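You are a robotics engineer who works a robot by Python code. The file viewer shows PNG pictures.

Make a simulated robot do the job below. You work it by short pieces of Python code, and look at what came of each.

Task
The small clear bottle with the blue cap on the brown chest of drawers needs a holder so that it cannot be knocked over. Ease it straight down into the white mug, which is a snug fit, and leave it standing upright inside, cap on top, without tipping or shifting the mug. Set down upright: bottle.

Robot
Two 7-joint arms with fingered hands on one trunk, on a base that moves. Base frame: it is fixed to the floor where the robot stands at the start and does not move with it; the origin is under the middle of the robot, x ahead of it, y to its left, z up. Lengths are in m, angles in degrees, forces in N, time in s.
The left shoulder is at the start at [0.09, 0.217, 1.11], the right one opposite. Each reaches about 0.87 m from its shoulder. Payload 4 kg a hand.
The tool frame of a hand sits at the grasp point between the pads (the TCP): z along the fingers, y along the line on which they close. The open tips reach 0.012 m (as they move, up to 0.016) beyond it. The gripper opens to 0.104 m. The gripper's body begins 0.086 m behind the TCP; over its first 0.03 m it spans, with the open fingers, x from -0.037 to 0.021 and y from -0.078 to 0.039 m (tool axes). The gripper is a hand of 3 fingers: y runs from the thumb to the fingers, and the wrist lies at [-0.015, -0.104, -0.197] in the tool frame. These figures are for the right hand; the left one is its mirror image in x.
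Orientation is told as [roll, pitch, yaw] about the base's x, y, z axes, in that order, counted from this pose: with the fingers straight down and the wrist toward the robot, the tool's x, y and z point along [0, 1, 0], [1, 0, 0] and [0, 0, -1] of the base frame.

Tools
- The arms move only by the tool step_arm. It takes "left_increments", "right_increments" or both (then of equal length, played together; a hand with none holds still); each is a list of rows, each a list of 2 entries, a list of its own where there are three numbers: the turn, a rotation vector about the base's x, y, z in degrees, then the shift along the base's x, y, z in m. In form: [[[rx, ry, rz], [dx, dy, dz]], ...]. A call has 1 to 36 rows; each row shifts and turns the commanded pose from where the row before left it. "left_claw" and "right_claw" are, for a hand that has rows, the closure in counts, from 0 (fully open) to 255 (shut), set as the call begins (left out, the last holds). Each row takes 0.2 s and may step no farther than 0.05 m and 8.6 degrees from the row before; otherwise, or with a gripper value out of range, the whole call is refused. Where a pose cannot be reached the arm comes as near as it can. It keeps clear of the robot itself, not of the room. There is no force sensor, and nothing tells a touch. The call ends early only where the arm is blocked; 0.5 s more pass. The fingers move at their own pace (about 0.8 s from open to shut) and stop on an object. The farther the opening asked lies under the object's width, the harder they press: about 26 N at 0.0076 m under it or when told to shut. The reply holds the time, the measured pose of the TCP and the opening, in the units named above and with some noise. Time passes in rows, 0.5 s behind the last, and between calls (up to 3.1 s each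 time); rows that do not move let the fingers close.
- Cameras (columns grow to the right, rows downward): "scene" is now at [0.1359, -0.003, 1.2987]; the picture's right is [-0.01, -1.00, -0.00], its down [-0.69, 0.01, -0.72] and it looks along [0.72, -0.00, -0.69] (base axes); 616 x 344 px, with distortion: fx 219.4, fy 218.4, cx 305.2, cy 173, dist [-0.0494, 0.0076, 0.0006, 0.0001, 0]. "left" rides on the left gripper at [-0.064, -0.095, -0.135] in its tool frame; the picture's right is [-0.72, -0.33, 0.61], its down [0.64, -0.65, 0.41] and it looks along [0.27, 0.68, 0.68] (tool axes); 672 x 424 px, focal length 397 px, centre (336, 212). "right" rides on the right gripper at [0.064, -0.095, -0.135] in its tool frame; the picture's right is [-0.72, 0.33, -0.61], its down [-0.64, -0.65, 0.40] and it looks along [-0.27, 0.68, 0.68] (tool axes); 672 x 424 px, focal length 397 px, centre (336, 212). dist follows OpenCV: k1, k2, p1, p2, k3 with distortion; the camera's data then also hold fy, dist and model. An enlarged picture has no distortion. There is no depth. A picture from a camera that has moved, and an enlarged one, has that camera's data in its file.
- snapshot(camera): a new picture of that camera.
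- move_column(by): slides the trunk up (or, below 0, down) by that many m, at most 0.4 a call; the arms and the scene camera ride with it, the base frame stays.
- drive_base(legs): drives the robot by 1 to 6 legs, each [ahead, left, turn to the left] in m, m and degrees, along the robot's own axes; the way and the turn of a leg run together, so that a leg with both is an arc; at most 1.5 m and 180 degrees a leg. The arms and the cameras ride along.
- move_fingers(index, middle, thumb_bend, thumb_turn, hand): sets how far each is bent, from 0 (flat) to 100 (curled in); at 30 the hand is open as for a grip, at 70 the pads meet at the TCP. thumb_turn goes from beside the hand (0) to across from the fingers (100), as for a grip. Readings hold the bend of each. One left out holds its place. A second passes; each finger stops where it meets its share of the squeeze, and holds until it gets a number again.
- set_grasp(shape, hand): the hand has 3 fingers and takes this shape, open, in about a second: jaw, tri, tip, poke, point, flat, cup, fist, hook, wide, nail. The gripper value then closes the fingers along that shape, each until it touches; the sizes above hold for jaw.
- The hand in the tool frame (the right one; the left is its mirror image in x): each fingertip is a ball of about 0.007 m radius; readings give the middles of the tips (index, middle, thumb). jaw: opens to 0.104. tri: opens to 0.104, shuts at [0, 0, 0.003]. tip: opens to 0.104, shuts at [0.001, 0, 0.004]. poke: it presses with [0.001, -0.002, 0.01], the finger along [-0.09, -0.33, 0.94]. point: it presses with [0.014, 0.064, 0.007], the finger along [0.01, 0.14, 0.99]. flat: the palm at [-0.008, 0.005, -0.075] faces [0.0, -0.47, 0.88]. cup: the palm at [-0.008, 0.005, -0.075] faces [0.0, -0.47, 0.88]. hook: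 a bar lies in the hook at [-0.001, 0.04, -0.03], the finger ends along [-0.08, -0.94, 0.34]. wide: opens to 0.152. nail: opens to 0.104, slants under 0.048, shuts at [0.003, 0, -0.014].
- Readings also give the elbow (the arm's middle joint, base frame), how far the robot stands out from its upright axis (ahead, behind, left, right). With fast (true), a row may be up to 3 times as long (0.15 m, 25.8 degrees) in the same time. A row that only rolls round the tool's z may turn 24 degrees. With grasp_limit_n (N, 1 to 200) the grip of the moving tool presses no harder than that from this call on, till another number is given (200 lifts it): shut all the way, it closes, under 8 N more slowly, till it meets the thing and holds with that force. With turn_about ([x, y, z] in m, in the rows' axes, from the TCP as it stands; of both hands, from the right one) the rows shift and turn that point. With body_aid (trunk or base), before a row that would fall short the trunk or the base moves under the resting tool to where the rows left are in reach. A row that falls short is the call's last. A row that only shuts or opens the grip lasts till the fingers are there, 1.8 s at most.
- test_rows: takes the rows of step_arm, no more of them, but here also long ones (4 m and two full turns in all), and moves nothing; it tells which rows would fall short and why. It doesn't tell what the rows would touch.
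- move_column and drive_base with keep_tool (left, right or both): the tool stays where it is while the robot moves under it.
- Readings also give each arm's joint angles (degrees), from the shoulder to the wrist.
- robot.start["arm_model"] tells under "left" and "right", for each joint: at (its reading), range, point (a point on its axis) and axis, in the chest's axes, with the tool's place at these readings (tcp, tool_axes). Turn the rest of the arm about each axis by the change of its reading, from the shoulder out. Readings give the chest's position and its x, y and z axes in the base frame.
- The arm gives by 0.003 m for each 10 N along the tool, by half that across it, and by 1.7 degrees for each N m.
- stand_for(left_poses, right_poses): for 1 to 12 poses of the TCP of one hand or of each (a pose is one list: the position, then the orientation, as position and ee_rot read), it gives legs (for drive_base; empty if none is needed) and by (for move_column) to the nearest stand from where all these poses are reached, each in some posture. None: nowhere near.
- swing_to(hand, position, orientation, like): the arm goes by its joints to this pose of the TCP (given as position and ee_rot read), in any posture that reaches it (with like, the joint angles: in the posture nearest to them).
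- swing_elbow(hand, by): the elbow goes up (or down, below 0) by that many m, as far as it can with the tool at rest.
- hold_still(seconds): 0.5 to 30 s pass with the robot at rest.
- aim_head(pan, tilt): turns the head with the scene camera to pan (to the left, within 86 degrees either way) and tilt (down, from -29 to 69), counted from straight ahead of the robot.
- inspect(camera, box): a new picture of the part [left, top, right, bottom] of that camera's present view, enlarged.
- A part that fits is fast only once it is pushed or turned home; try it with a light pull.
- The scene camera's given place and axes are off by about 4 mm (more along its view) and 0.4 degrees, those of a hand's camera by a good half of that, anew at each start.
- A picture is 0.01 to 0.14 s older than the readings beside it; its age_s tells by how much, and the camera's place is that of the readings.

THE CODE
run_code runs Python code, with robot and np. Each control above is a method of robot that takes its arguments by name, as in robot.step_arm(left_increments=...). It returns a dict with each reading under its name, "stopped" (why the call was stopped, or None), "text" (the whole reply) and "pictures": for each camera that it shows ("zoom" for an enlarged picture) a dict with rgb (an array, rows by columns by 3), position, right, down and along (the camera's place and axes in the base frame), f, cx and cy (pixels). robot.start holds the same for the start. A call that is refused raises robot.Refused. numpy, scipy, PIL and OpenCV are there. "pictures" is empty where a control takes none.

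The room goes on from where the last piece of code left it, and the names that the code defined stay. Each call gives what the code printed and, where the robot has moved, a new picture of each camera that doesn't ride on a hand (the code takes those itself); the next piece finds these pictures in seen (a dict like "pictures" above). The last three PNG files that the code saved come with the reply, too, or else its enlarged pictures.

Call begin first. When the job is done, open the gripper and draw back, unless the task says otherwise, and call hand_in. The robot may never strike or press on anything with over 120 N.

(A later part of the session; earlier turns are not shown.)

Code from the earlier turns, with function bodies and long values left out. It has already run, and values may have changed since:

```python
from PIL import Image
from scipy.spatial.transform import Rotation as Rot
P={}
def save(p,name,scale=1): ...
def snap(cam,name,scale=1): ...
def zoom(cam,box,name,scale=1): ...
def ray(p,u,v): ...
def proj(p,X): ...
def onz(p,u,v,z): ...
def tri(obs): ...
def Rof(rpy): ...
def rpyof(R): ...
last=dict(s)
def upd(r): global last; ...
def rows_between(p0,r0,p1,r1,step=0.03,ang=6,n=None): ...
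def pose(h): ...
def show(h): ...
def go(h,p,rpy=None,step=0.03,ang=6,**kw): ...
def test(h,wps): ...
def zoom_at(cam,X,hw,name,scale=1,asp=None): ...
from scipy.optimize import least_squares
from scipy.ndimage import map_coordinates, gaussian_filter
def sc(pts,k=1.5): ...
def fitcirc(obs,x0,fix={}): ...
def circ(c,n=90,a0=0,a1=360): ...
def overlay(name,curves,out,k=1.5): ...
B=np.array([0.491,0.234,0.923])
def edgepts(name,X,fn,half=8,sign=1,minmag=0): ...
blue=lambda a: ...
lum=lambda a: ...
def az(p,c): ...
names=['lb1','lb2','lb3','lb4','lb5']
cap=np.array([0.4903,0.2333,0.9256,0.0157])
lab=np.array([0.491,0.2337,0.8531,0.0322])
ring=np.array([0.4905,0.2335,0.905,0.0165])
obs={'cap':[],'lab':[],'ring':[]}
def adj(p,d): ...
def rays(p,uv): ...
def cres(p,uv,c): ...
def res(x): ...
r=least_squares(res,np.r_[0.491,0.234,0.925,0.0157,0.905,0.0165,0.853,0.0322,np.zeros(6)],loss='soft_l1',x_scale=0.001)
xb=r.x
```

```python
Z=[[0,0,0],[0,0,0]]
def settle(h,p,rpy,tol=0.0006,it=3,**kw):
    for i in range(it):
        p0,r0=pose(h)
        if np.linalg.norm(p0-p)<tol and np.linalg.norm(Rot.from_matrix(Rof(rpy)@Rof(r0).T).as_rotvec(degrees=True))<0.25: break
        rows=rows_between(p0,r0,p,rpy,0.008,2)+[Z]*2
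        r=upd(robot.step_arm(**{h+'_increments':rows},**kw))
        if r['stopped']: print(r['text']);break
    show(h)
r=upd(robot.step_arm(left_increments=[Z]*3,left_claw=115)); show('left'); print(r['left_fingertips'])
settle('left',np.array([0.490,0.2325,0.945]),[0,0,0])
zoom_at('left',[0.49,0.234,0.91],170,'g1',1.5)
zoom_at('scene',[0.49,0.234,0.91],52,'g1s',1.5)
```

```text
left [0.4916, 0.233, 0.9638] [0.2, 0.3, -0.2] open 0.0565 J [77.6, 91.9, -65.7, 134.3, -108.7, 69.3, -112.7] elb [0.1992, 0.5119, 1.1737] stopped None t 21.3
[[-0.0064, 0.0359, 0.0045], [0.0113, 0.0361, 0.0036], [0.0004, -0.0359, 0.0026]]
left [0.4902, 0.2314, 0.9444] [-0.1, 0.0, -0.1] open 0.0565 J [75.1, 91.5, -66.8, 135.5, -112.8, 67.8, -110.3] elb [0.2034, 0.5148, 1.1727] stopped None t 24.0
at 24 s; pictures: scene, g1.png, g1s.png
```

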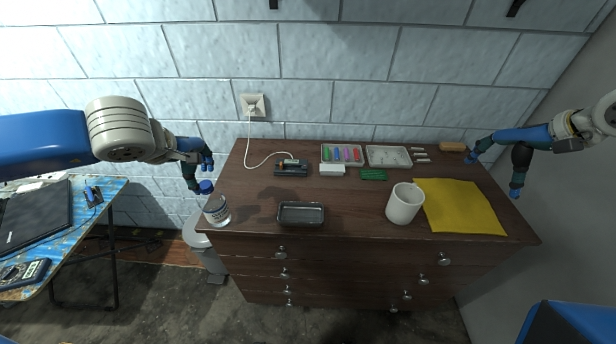

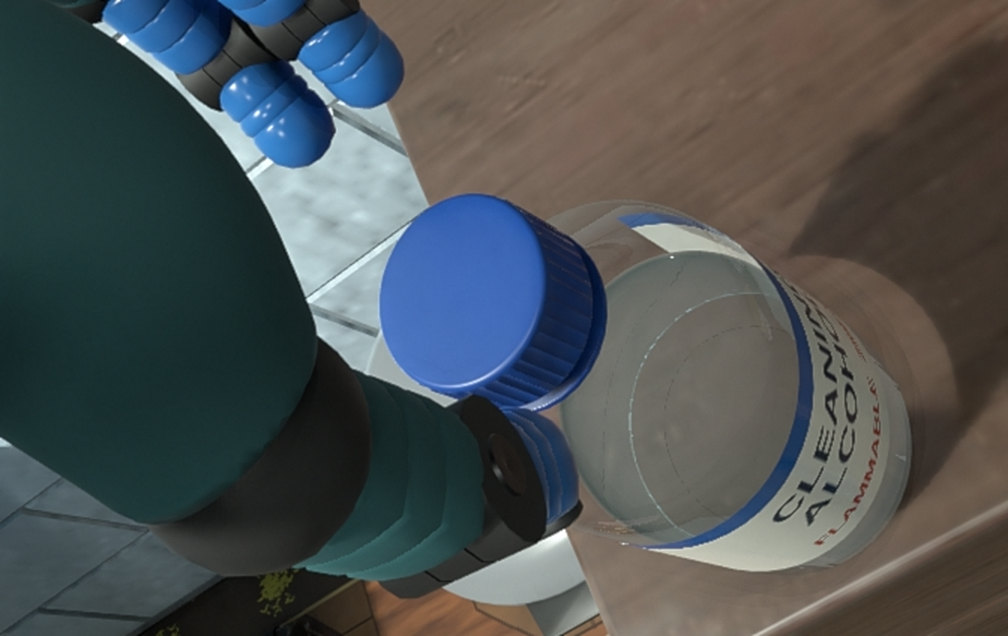

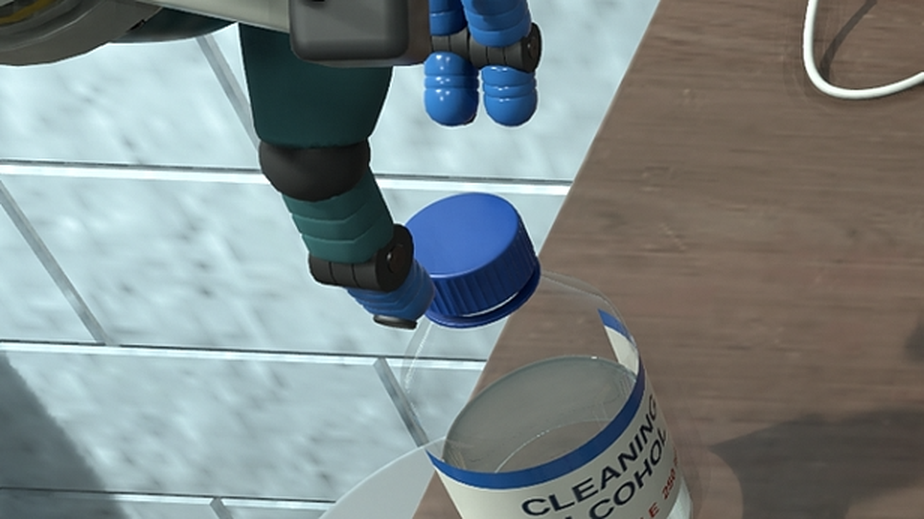

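```python
def tips(h):
    p,r=pose(h); return p+np.array(last[h+'_fingertips'])@Rof(r).T
def ball(p,c,r=0.007):
    d=c-p['position'];d/=np.linalg.norm(d);a=np.cross(d,[0,0,1]);a/=np.linalg.norm(a);b=np.cross(d,a)
    t=np.linspace(0,2*np.pi,30)[:,None]; return c+r*(np.cos(t)*a+np.sin(t)*b)
T=tips('left');print(T)
capc=np.array([0.4903,0.2343,0.9249,0.0158]);ringc=np.array([0.4904,0.2345,0.9056,0.0165])
for n in('g1','g1s'):
    overlay(n,[circ(capc),circ(ringc)]+[ball(P[n],t) for t in T],'ov'+n)
```

```text
[[0.5261 0.2249 0.9399]
 [0.5263 0.2426 0.9408]
 [0.4532 0.2319 0.9411]]
at 24 s; pictures: ovg1.png, ovg1s.png
```

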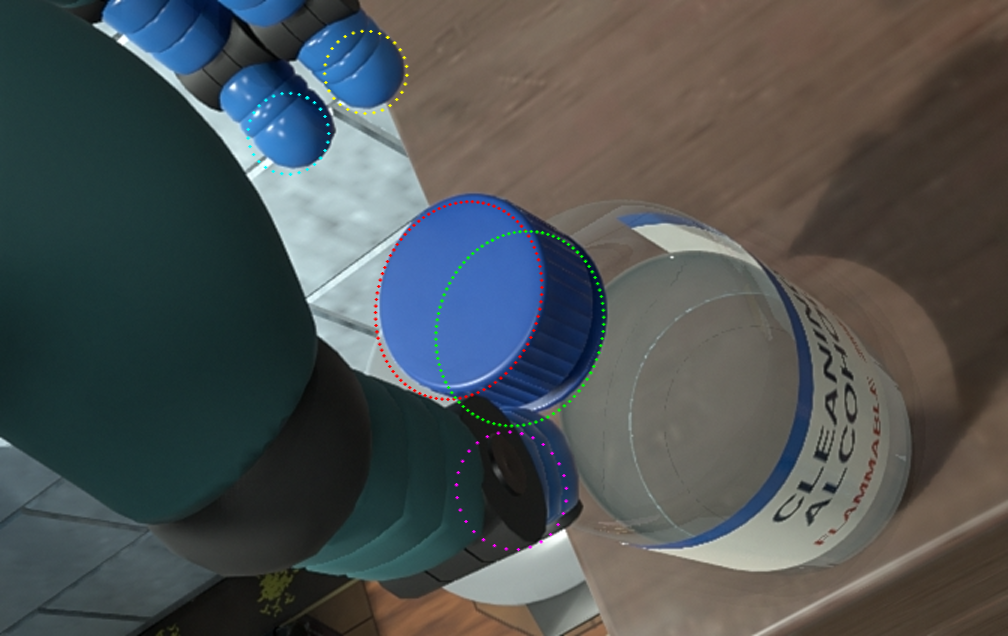

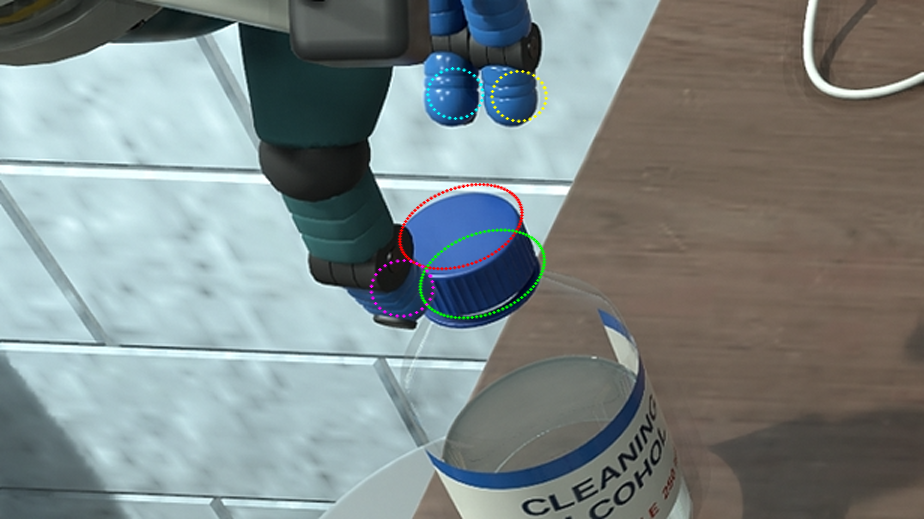

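```python
go('left',[0.490,0.2325,0.9168],[0,0,0],step=0.006)
settle('left',np.array([0.490,0.2325,0.9168]),[0,0,0],it=2)
zoom_at('left',[0.49,0.234,0.88],190,'g2',1.5)
zoom_at('scene',[0.49,0.234,0.87],62,'g2s',1.5)
```

```text
left [0.4909, 0.233, 0.9168] [-0.1, 0.1, 0.0] open 0.0565 J [71.6, 90.3, -68.4, 135.8, -118.0, 66.0, -108.2] elb [0.2105, 0.5157, 1.163] stopped None t 25.3
left [0.4913, 0.2322, 0.9164] [0.4, 0.0, 0.0] open 0.0565 J [71.7, 89.8, -68.6, 135.8, -118.6, 66.7, -108.0] elb [0.2087, 0.5125, 1.1608] stopped None t 26.7
at 27 s; pictures: scene, g2.png, g2s.png
```

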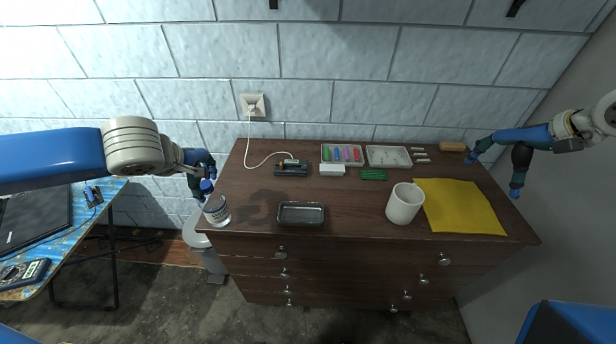

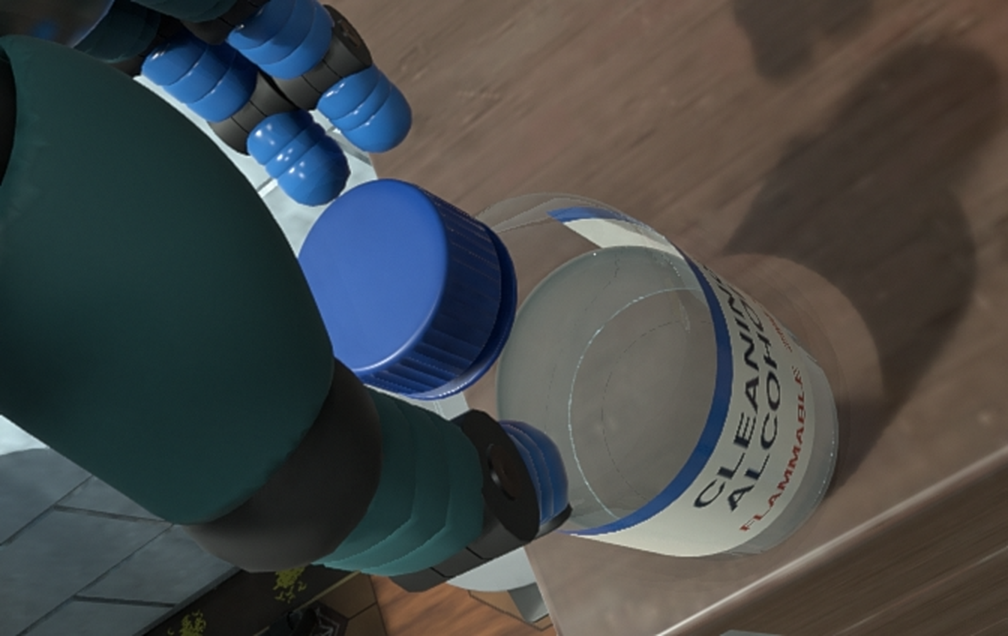

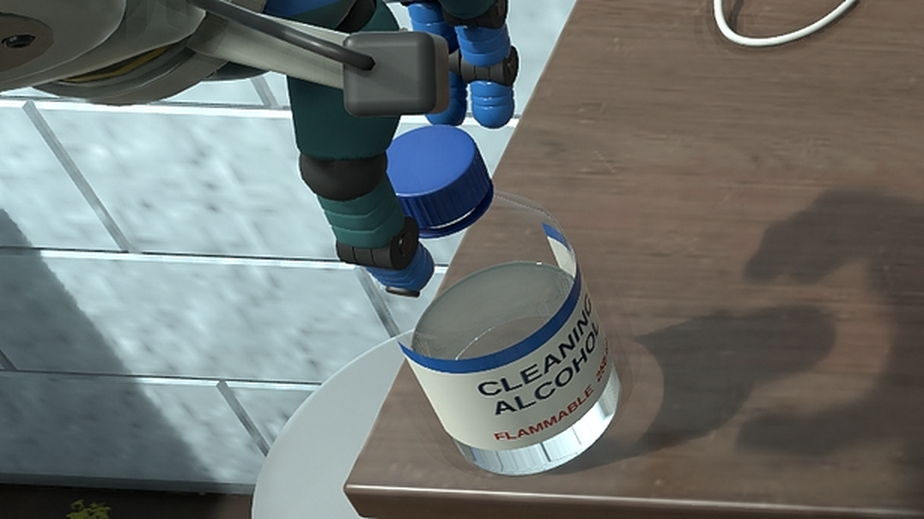

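```python
r=upd(robot.step_arm(left_increments=[Z]*2,left_claw=155)); show('left'); print(r['left_fingertips'])
zoom_at('left',[0.49,0.234,0.88],190,'g3',1.5)
r=upd(robot.step_arm(left_increments=[Z]*4,left_claw=255,grasp_limit_n=6)); show('left'); print(r['left_fingertips'],r['left_bend'])
zoom_at('left',[0.49,0.234,0.88],190,'g4',1.5)
zoom_at('scene',[0.49,0.234,0.87],62,'g4s',1.5)
```

```text
left [0.4911, 0.2323, 0.9165] [0.4, 0.0, 0.0] open 0.0404 J [71.7, 89.8, -68.6, 135.8, -118.6, 66.7, -108.0] elb [0.2087, 0.5125, 1.1608] stopped None t 28.3
[[-0.0055, 0.0272, 0.0043], [0.0115, 0.0281, 0.0046], [0.0009, -0.0273, 0.0027]]
left [0.4912, 0.2321, 0.9165] [0.4, 0.0, 0.0] open 0.0266 J [71.7, 89.8, -68.6, 135.8, -118.6, 66.7, -107.9] elb [0.2087, 0.5125, 1.1608] stopped None t 29.6
[[-0.0059, 0.0186, 0.0038], [0.0106, 0.0208, 0.0033], [-0.0001, -0.0224, 0.0028]] [61.0, 60.0, 59.0, 100.0]
at 30 s; pictures: scene, g3.png, g4.png, g4s.png
```

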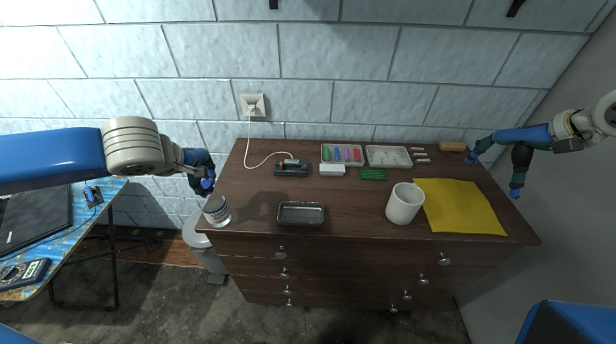

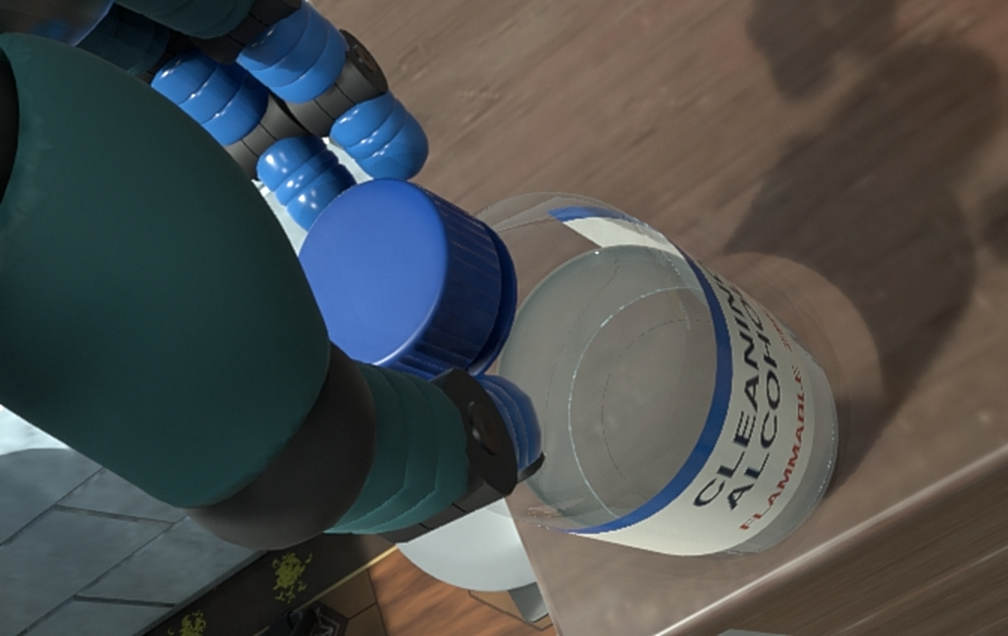

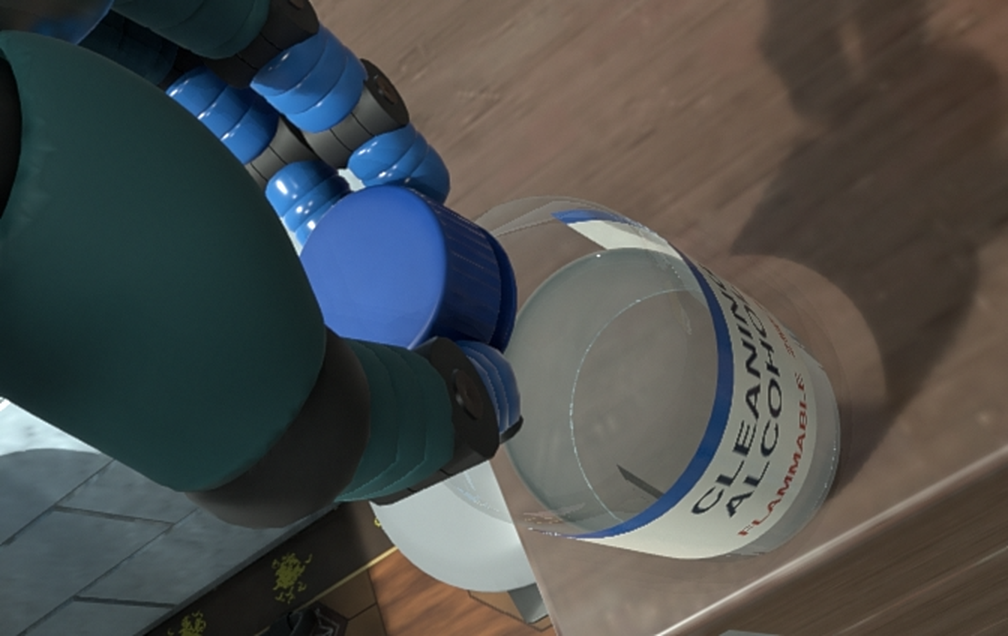

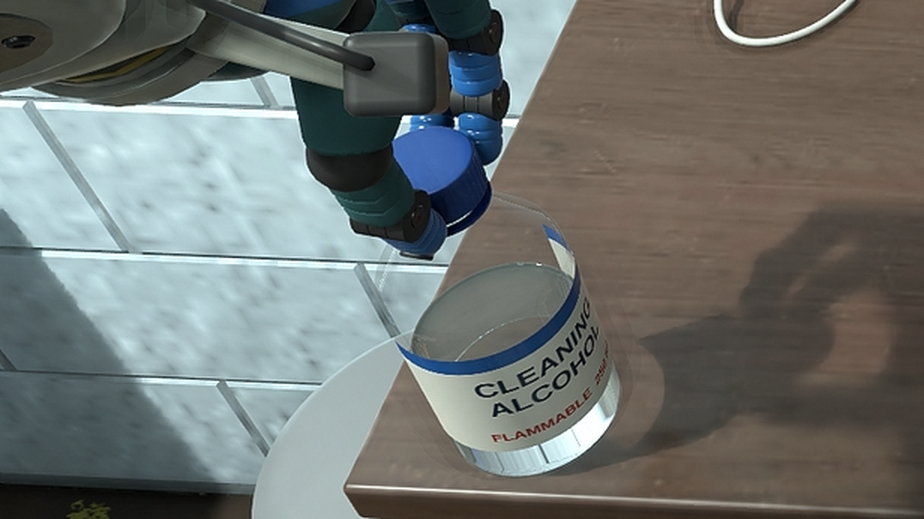

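```python
r=upd(robot.step_arm(left_increments=[Z]*4,left_claw=255,grasp_limit_n=18)); show('left'); print(r['left_fingertips'],r['left_bend'])
zoom('left',[292,184,672,424],'g5',1.5)
r=upd(robot.step_arm(left_increments=[[[0,0,0],[0,0,0.003]]]*4+[[[0,0,0],[0,0,0.006]]]*3)); show('left'); print(r['left_fingertips'],r['left_bend'])
zoom('left',[292,184,672,424],'g6',1.5)
zoom_at('scene',[0.49,0.234,0.87],62,'g6s',1.5)
```

```text
left [0.4912, 0.2322, 0.9164] [0.4, 0.0, 0.0] open 0.0248 J [71.7, 89.8, -68.6, 135.8, -118.6, 66.7, -107.9] elb [0.2087, 0.5125, 1.1608] stopped None t 30.9
[[-0.0058, 0.0167, 0.0043], [0.0109, 0.0192, 0.0028], [0.0001, -0.021, 0.0028]] [62.0, 61.0, 60.0, 100.0]
left [0.489, 0.2335, 0.9451] [0.4, 0.0, 0.0] open 0.0245 J [74.6, 91.2, -66.1, 135.5, -112.9, 68.6, -110.6] elb [0.202, 0.5131, 1.1713] stopped None t 32.9
[[-0.0066, 0.0172, 0.0038], [0.0109, 0.0192, 0.0028], [0.0001, -0.021, 0.0028]] [62.0, 61.0, 60.0, 100.0]
at 33 s; pictures: scene, g5.png, g6.png, g6s.png
```

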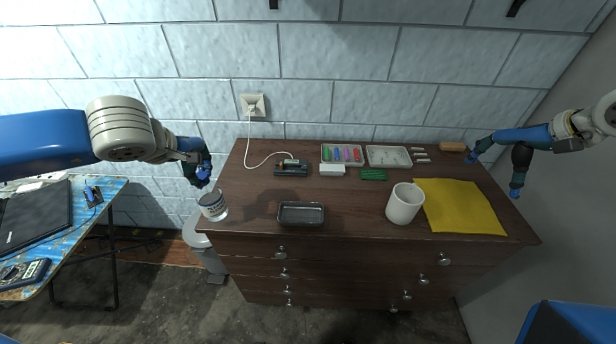

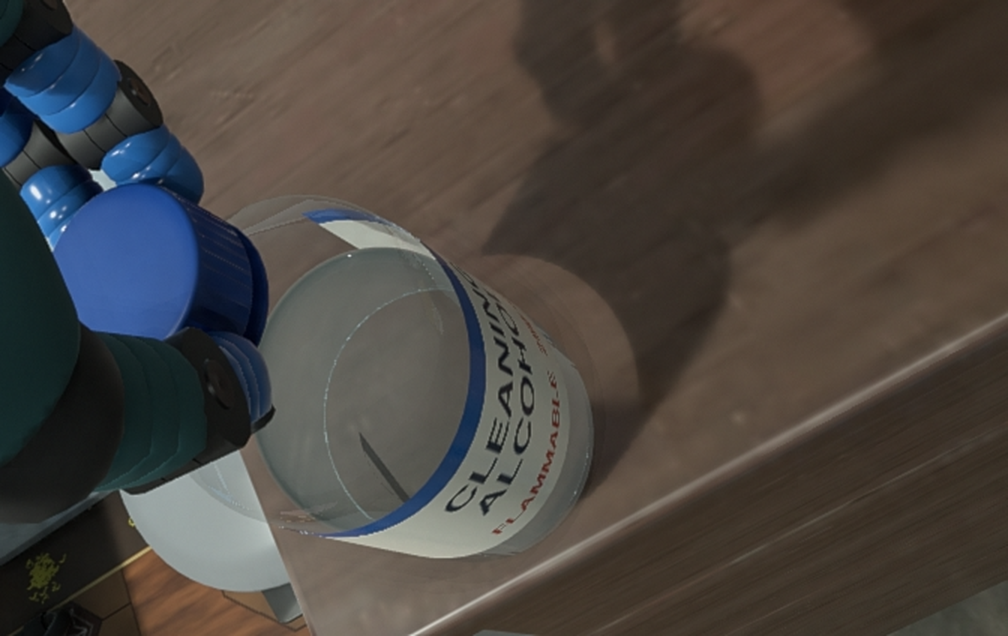

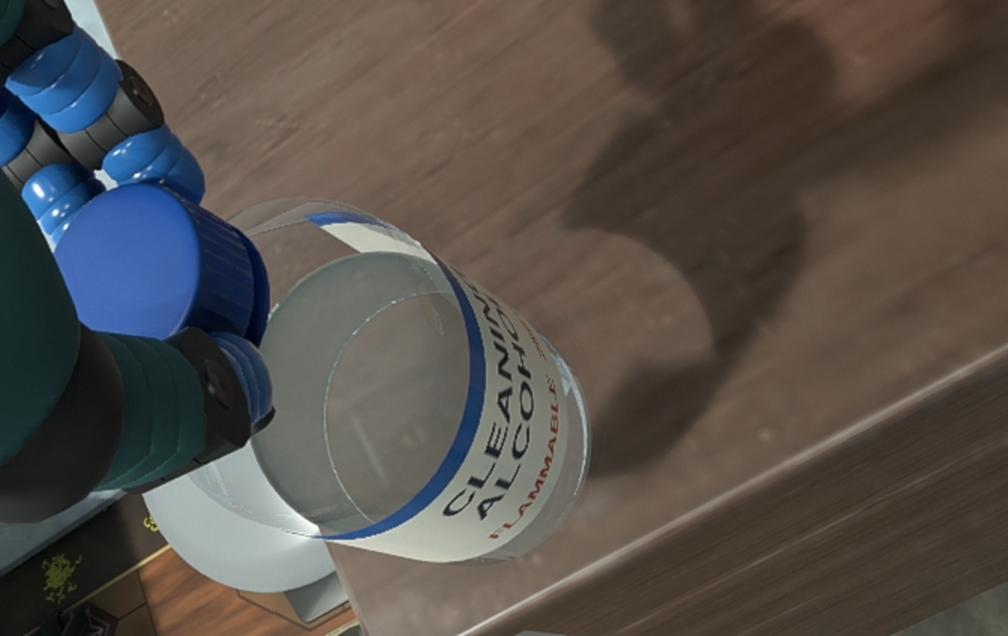

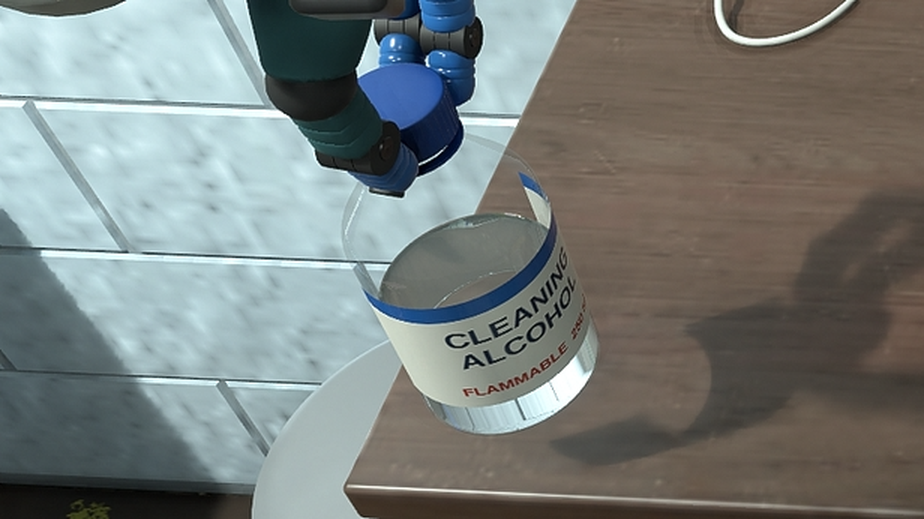

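```python
go('left',[0.49,0.233,1.05],[0,0,0],step=0.012)
print(onz(P['s0'],457,300,0),onz(P['s0'],470,343,0),onz(P['s0'],540,242,0.776),onz(P['s0'],467,143,0.776))
def campose(h,p,rpy):
    R=Rof(rpy); sx=1 if h=='right' else -1
    ax={'right':([-0.72,0.33,-0.61],[-0.64,-0.65,0.40],[-0.27,0.68,0.68]),'left':([-0.72,-0.33,0.61],[0.64,-0.65,0.41],[0.27,0.68,0.68])}[h]
    return dict(position=np.array(p)+R@[sx*0.064,-0.095,-0.135],right=R@ax[0],down=R@ax[1],along=R@ax[2],f=396.7,cx=336,cy=212)
M=np.array([0.503,-0.273,0.878])
for p,rpy in [([0.59,-0.45,0.90],[0,-25,50]),([0.57,-0.46,0.90],[0,-25,45]),([0.52,-0.46,0.90],[0,-30,30]),([0.60,-0.44,0.90],[0,-30,60])]:
    c=campose('right',p,rpy); print(p,rpy,c['position'],proj(c,[M,M+[0,0,0.15],M-[0,0,0.1]]).round(),az(c,M),'wrist',np.array(p)+Rof(rpy)@[-0.015,-0.104,-0.197])
    test('right',[(p,rpy)])
```

```text
left [0.4909, 0.2309, 1.051] [-0.1, 0.1, 0.1] open 0.0239 J [85.8, 91.9, -59.2, 129.0, -96.0, 77.6, -118.8] elb [0.2018, 0.5052, 1.2014] stopped None t 35.5
[ 0.4792 -0.8282  0.    ] [ 0.2862 -0.8005  0.    ] [ 0.4062 -0.6351  0.776 ] [ 0.8541 -0.6739  0.776 ]
[0.59, -0.45, 0.9] [0, -25, 50] [ 0.449  -0.5185  0.9822] [[  51.   14.]
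 [ 226. -293.]
 [ -25.  148.]] -102.4137811878561 wrist [ 0.4874 -0.5956  1.0346]
every row is in reach
right fingertips at the last pose, as now bent (base frame): [[0.62, -0.404, 0.921], [0.634, -0.414, 0.92], [0.556, -0.489, 0.872]]
[0.57, -0.46, 0.9] [0, -25, 45] [ 0.4235 -0.516   0.9822] [[  59.   16.]
 [ 231. -282.]
 [ -17.  147.]] -108.11372741047016 wrist [ 0.4551 -0.5961  1.0346]
every row is in reach
right fingertips at the last pose, as now bent (base frame): [[0.604, -0.417, 0.921], [0.617, -0.428, 0.92], [0.533, -0.496, 0.872]]
[0.52, -0.46, 0.9] [0, -30, 30] [ 0.3583 -0.4795  0.9694] [[  58.   40.]
 [ 241. -235.]
 [ -31.  173.]] -125.02633343250268 wrist [ 0.3642 -0.5673  1.0186]
every row is in reach
right fingertips at the last pose, as now bent (base frame): [[0.562, -0.428, 0.926], [0.572, -0.442, 0.925], [0.477, -0.484, 0.868]]
[0.6, -0.44, 0.9] [0, -30, 60] [ 0.4697 -0.5377  0.9694] [[  83.   45.]
 [ 254. -204.]
 [  -3.  169.]] -97.1726422641381 wrist [ 0.5187 -0.6108  1.0186]
every row is in reach
right fingertips at the last pose, as now bent (base frame): [[0.621, -0.391, 0.926], [0.636, -0.399, 0.925], [0.575, -0.483, 0.868]]
at 36 s; pictures: scene
```

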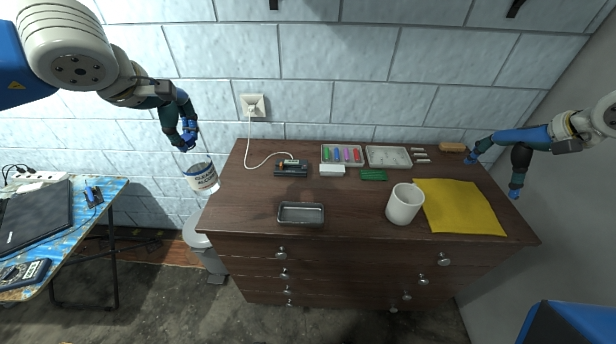

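```python
zoom('left',[292,184,672,424],'g7',1.5)
best=[]
for azd in(-100,-110,-120):
  for dist in (0.22,0.25):
    for cz in (0.95,0.98):
      cp=np.array([M[0]+dist*np.cos(np.radians(azd)),M[1]+dist*np.sin(np.radians(azd)),cz])
      for roll in(-20,0,20):
        for pitch in(-30,-40,-50):
          for yaw in range(30,90,5):
            rpy=[roll,pitch,yaw];R=Rof(rpy);p=cp-R@[0.064,-0.095,-0.135]
            c=campose('right',p,rpy);uv=proj(c,[M,M+[0,0,0.08],M-[0,0,0.1]])
            w=p+R@[-0.015,-0.104,-0.197]
            tp=p+np.array([[0.006,0.059,0.003],[0,-0.06,0.002]])@R.T
            cl=np.hypot(tp[:,0]-M[0],tp[:,1]-M[1]).min()
            if w[1]<-0.62 or cl<0.10 or tp[:,2].min()<0.85: continue
            best.append((np.linalg.norm(uv[0]-[150,170])+2*(azd+100)*-1+abs(roll),azd,dist,cz,rpy,p.round(3),uv.round().tolist(),w.round(3),cl))
best.sort(key=lambda b:b[0])
for b in best[:8]: print(b)
```

```text
(np.float64(21.413281957165307), -100, 0.25, 0.95, [0, -40, 70], array([ 0.574, -0.391,  0.908]), [[139.0, 152.0], [229.0, 47.0], [33.0, 274.0]], array([ 0.518, -0.59 ,  0.992]), np.float64(0.10884272762178007))
(np.float64(25.941665524054017), -100, 0.25, 0.98, [20, -30, 55], array([ 0.561, -0.399,  0.899]), [[155.0, 174.0], [200.0, 49.0], [109.0, 300.0]], array([ 0.524, -0.593,  1.003]), np.float64(0.11445507389624335))
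(np.float64(39.30644251361557), -100, 0.25, 0.98, [0, -30, 70], array([ 0.571, -0.4  ,  0.911]), [[161.0, 132.0], [245.0, 29.0], [75.0, 239.0]], array([ 0.521, -0.583,  1.029]), np.float64(0.11047997372514427))
(np.float64(41.4132819571651), -110, 0.25, 0.95, [0, -40, 60], array([ 0.553, -0.402,  0.908]), [[139.0, 152.0], [229.0, 47.0], [33.0, 274.0]], array([ 0.463, -0.588,  0.992]), np.float64(0.10884272762177999))
(np.float64(43.12408367534375), -100, 0.22, 0.98, [20, -30, 55], array([ 0.566, -0.369,  0.899]), [[148.0, 193.0], [198.0, 54.0], [98.0, 330.0]], array([ 0.53 , -0.564,  1.003]), np.float64(0.1006593524299164))
(np.float64(45.63044950374293), -100, 0.25, 0.95, [20, -40, 55], array([ 0.568, -0.389,  0.897]), [[135.0, 191.0], [192.0, 65.0], [70.0, 334.0]], array([ 0.522, -0.596,  0.968]), np.float64(0.1136474682660404))
(np.float64(45.94166552405404), -110, 0.25, 0.98, [20, -30, 45], array([ 0.538, -0.407,  0.899]), [[155.0, 174.0], [200.0, 49.0], [109.0, 300.0]], array([ 0.468, -0.592,  1.003]), np.float64(0.11445507389624338))
(np.float64(48.03683935257535), -100, 0.25, 0.98, [0, -40, 70], array([ 0.574, -0.391,  0.938]), [[106.0, 189.0], [195.0, 87.0], [2.0, 309.0]], array([ 0.518, -0.59 ,  1.022]), np.float64(0.10884272762178007))
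at 36 s; pictures: g7.png
```

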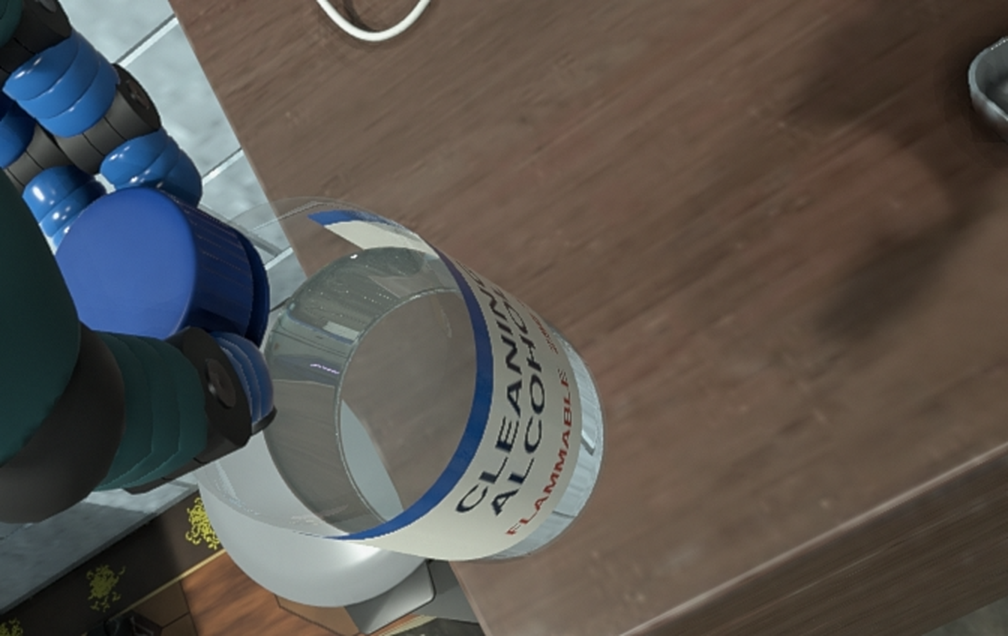

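```python
ims=[]
for i in range(3):
    r=upd(robot.hold_still(seconds=1.0)); print(r['clock'],r['left_opening'],r['left_fingertips'],r['left_ee_rot'])
    p=robot.inspect(camera='left',box=[292,184,672,424])['pictures']['zoom']; ims.append(p['rgb'])
def cmp(a,b):
    g=lambda x:(x.astype(float).mean(2)*1.3).clip(0,255).astype(np.uint8)
    return np.stack([g(a),g(b),g(b)],2)
Image.fromarray(np.vstack([np.hstack([cmp(P['g5']['rgb'],P['g7']['rgb']),cmp(P['g7']['rgb'],ims[0])]),np.hstack([cmp(ims[0],ims[1]),cmp(ims[1],ims[2])])])).save('cmp.png')
```

```text
36.7 0.0239 [[-0.0068, 0.0172, 0.0043], [0.0109, 0.0196, 0.0038], [-0.0003, -0.0213, 0.0032]] [-0.1, 0.1, 0.1]
37.7 0.0239 [[-0.0068, 0.0172, 0.0043], [0.0109, 0.0196, 0.0038], [-0.0003, -0.0213, 0.0032]] [-0.1, 0.1, 0.1]
38.7 0.0239 [[-0.0068, 0.0172, 0.0043], [0.0109, 0.0196, 0.0038], [-0.0003, -0.0213, 0.0032]] [-0.1, 0.1, 0.1]
at 39 s; pictures: scene, cmp.png
```

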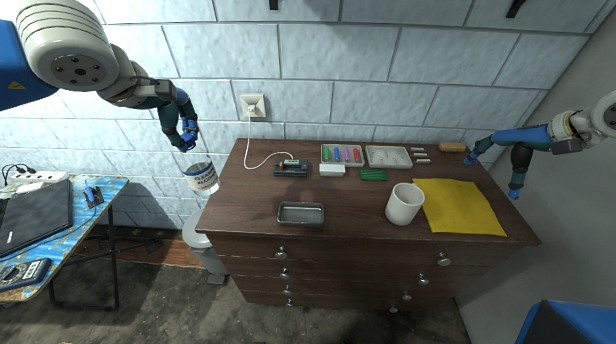

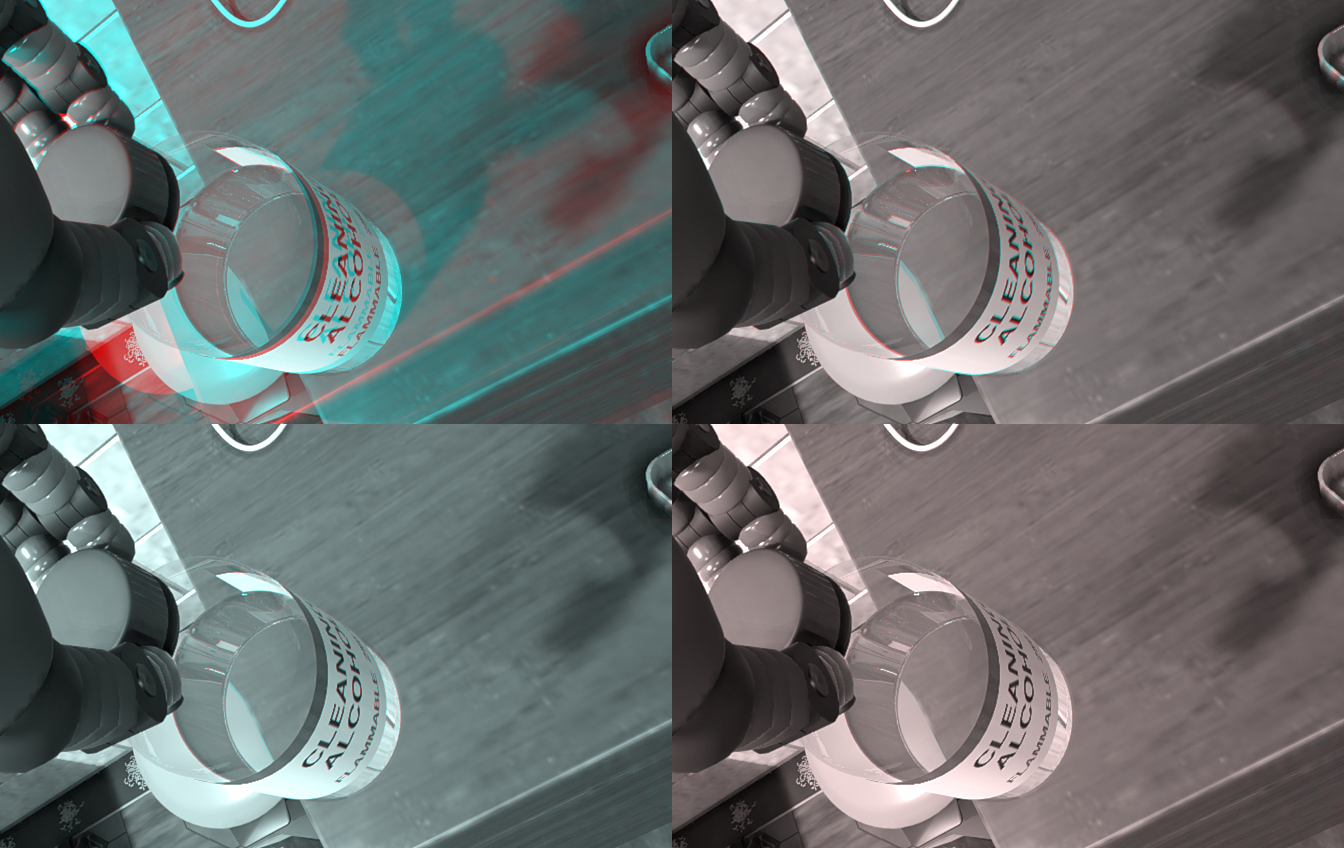

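```python
test('right',[([0.53,-0.41,0.99],[0,-20,35]),([0.565,-0.40,0.97],[0,-40,65]),([0.565,-0.40,0.91],[0,-40,65])])
go('right',[0.53,-0.41,0.99],[0,-20,35],ang=5)
```

```text
every row is in reach
right fingertips at the last pose, as now bent (base frame): [[0.579, -0.355, 0.944], [0.595, -0.361, 0.944], [0.547, -0.439, 0.87]]
right [0.5305, -0.4103, 0.9901] [0.0, -20.0, 35.1] open 0.1034 J [-10.0, 92.8, 16.2, 102.7, 123.6, -45.1, -35.6] elb [0.0809, -0.5435, 1.1064] stopped None t 40.8
at 41 s; pictures: scene
```

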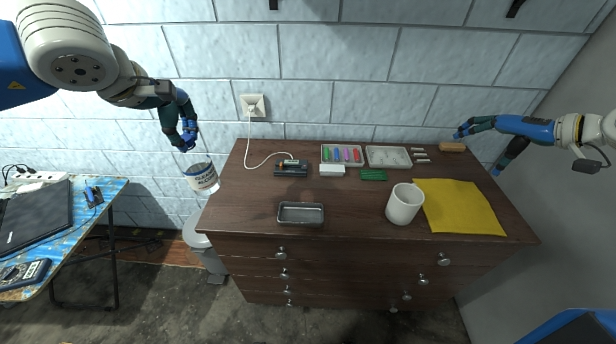

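```python
go('right',[0.565,-0.40,0.97],[0,-40,65],ang=5)
go('right',[0.565,-0.40,0.915],[0,-40,65],step=0.015)
upd(robot.hold_still(seconds=0.5));print(last['stands out'])
zoom_at('right',M+[0,0,-0.01],170,'rm3',1.5)
save(P['rm3_full'],'rm3f',1.5)
```

```text
right [0.5641, -0.3988, 0.9696] [0.0, -40.1, 64.9] open 0.1034 J [22.3, 67.5, -0.3, 72.4, 137.4, -78.8, -72.9] elb [0.1837, -0.5124, 0.993] stopped None t 43.1
right [0.5641, -0.3997, 0.9152] [0.0, -40.0, 64.8] open 0.1034 J [20.1, 64.3, -2.2, 70.1, 136.5, -78.3, -78.7] elb [0.1775, -0.5042, 0.9701] stopped None t 45.1
[0.605, 0.304, 0.576, 0.65]
at 46 s; pictures: scene, rm3.png, rm3f.png
```

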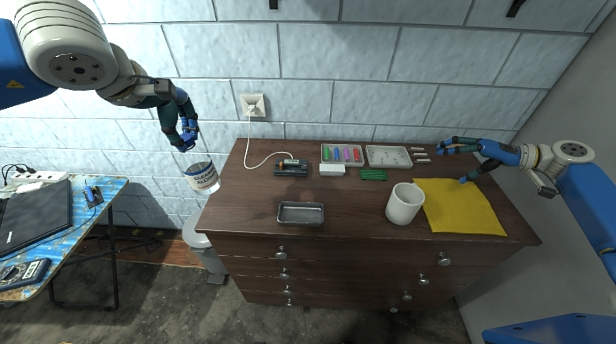

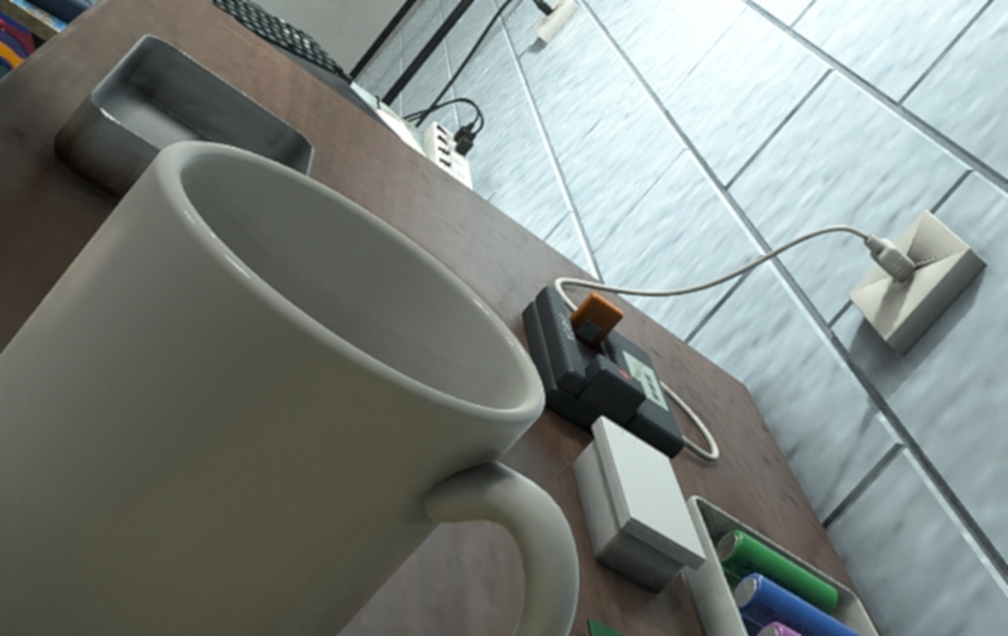

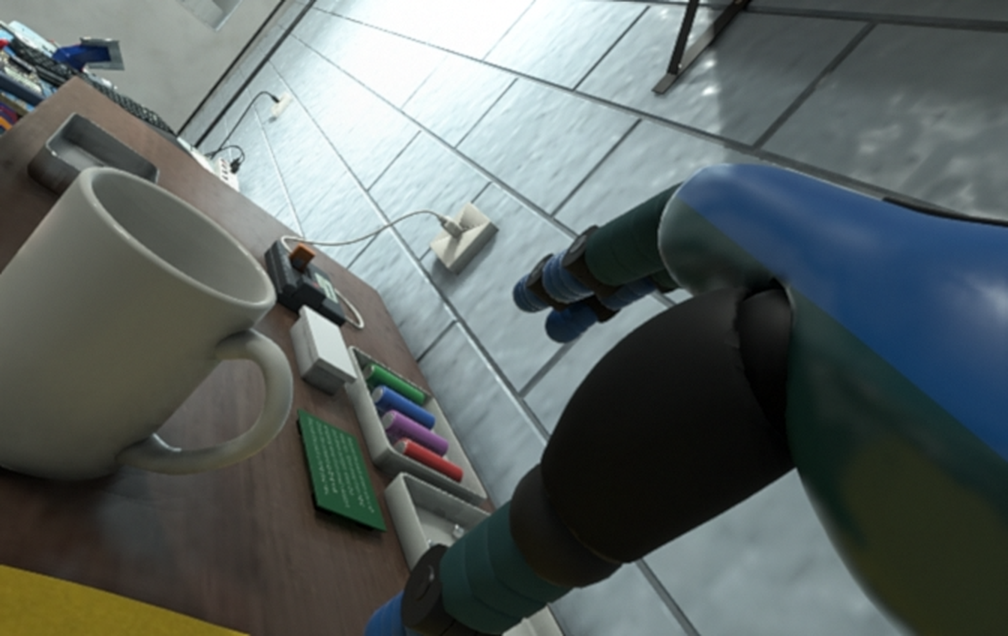

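```python
def smooth(h,p,rpy,n):
    p0,r0=pose(h)
    dp=np.array(p,float)-p0; rv=Rot.from_matrix(Rof(rpy)@Rof(r0).T).as_rotvec(degrees=True)
    w=np.diff((1-np.cos(np.linspace(0,np.pi,n+1)))/2)
    r=upd(robot.step_arm(**{h+'_increments':[[list(map(float,rv*k)),list(map(float,dp*k))] for k in w]}))
    if r['stopped']: print(r['text'])
    show(h)
test('left',[([0.503,-0.17,1.05],[0,0,-15]),([0.503,-0.273,1.05],[0,0,-15]),([0.503,-0.273,0.92],[0,0,-15])])
smooth('left',[0.503,-0.17,1.05],[0,0,-15],32)
upd(robot.hold_still(seconds=1.0)); print(last['left_fingertips'])
zoom('left',[292,184,672,424],'g8',1.5)
snap('right','r8',1.5)
```

```text
every row is in reach
left fingertips at the last pose, as now bent (base frame): [[0.516, -0.283, 0.916], [0.524, -0.267, 0.916], [0.482, -0.266, 0.917]]
left [0.5036, -0.1705, 1.0498] [0.0, 0.0, -14.9] open 0.0225 J [108.1, 24.1, -68.9, 93.0, -106.9, 86.1, -101.6] elb [0.3869, 0.1927, 1.2173] stopped None t 52.5
[[-0.0062, 0.0154, 0.004], [0.011, 0.0184, 0.0037], [0.0005, -0.0215, 0.0031]]
at 54 s; pictures: scene, g8.png, r8.png
```

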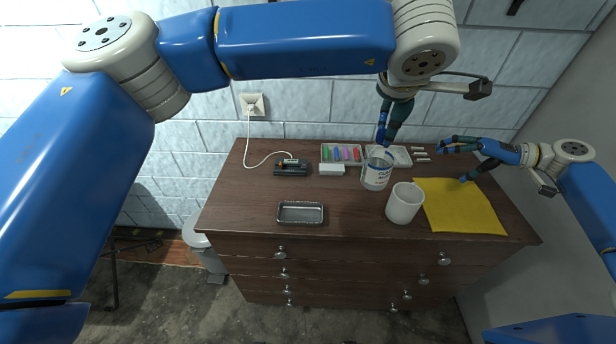

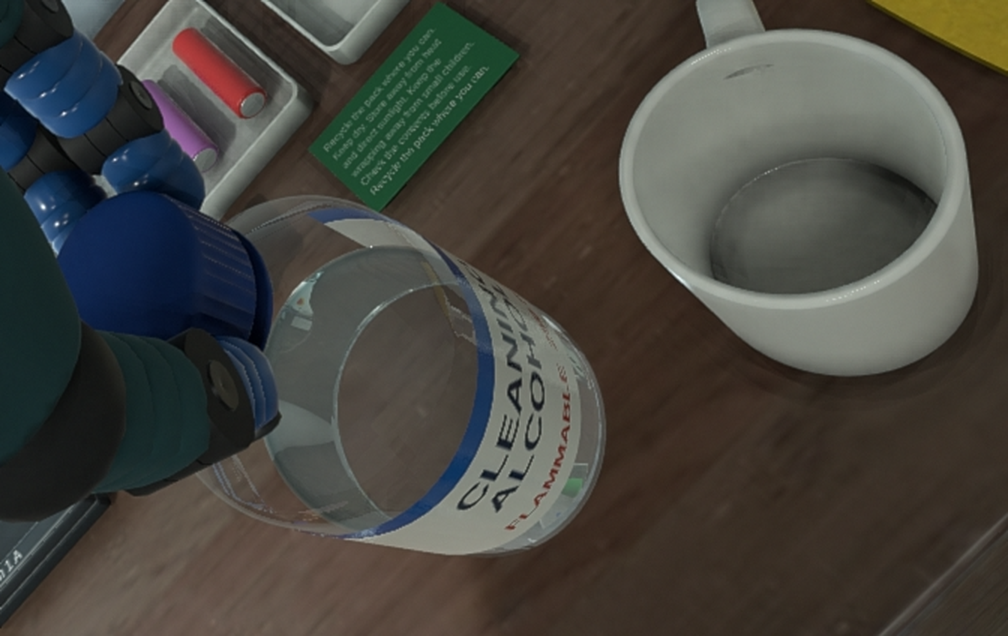

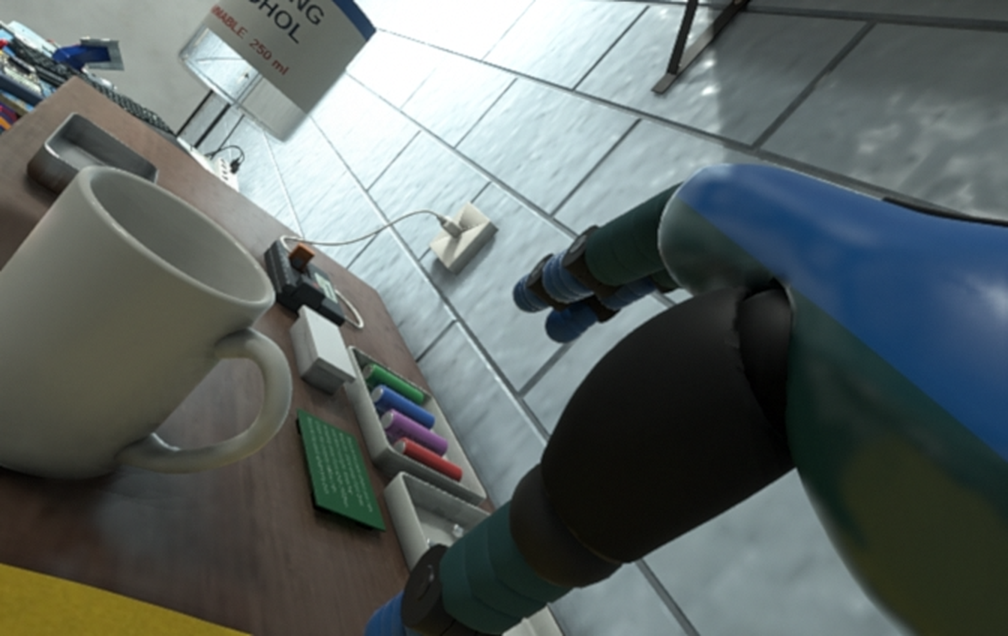

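```python
mug=np.array([0.503,-0.273,0.8765,0.040])
pts=edgepts('g8',circ(mug,60),lum,half=12,minmag=6)
print(len(pts),fitcirc([('g8',pts)],mug,fix={2:0.8765}))
smooth('left',[0.503,-0.274,1.042],[0,0,-15],12)
upd(robot.hold_still(seconds=1.0)); show('left'); print(last['left_fingertips'])
def views(tag,zc=0.90):
    zoom('left',[292,184,672,424],'L'+tag,1.5)
    zoom('right',[0,0,380,240],'R'+tag,1.5)
    c=proj(seen['scene'],[mug[0],mug[1],zc])[0]
    zoom('scene',[c[0]-62,c[1]-35,c[0]+62,c[1]+35],'S'+tag,1.5)
views('1')
```

```text
60 (array([ 0.5024, -0.2731,  0.8765,  0.0396]), np.float64(0.0008721371265232619))
left [0.5032, -0.2728, 1.0427] [0.0, -0.1, -15.2] open 0.0232 J [114.0, 5.9, -70.3, 69.7, -107.0, 82.9, -105.5] elb [0.3664, 0.0907, 1.2099] stopped None t 56.4
left [0.5032, -0.2731, 1.0425] [0.0, -0.1, -15.2] open 0.0232 J [114.0, 5.8, -70.3, 69.7, -107.0, 82.9, -105.5] elb [0.3664, 0.0907, 1.2099] stopped None t 57.5
[[-0.0062, 0.0154, 0.004], [0.0117, 0.019, 0.0033], [0.0005, -0.0215, 0.0031]]
at 58 s; pictures: scene, L1.png, R1.png, S1.png
```

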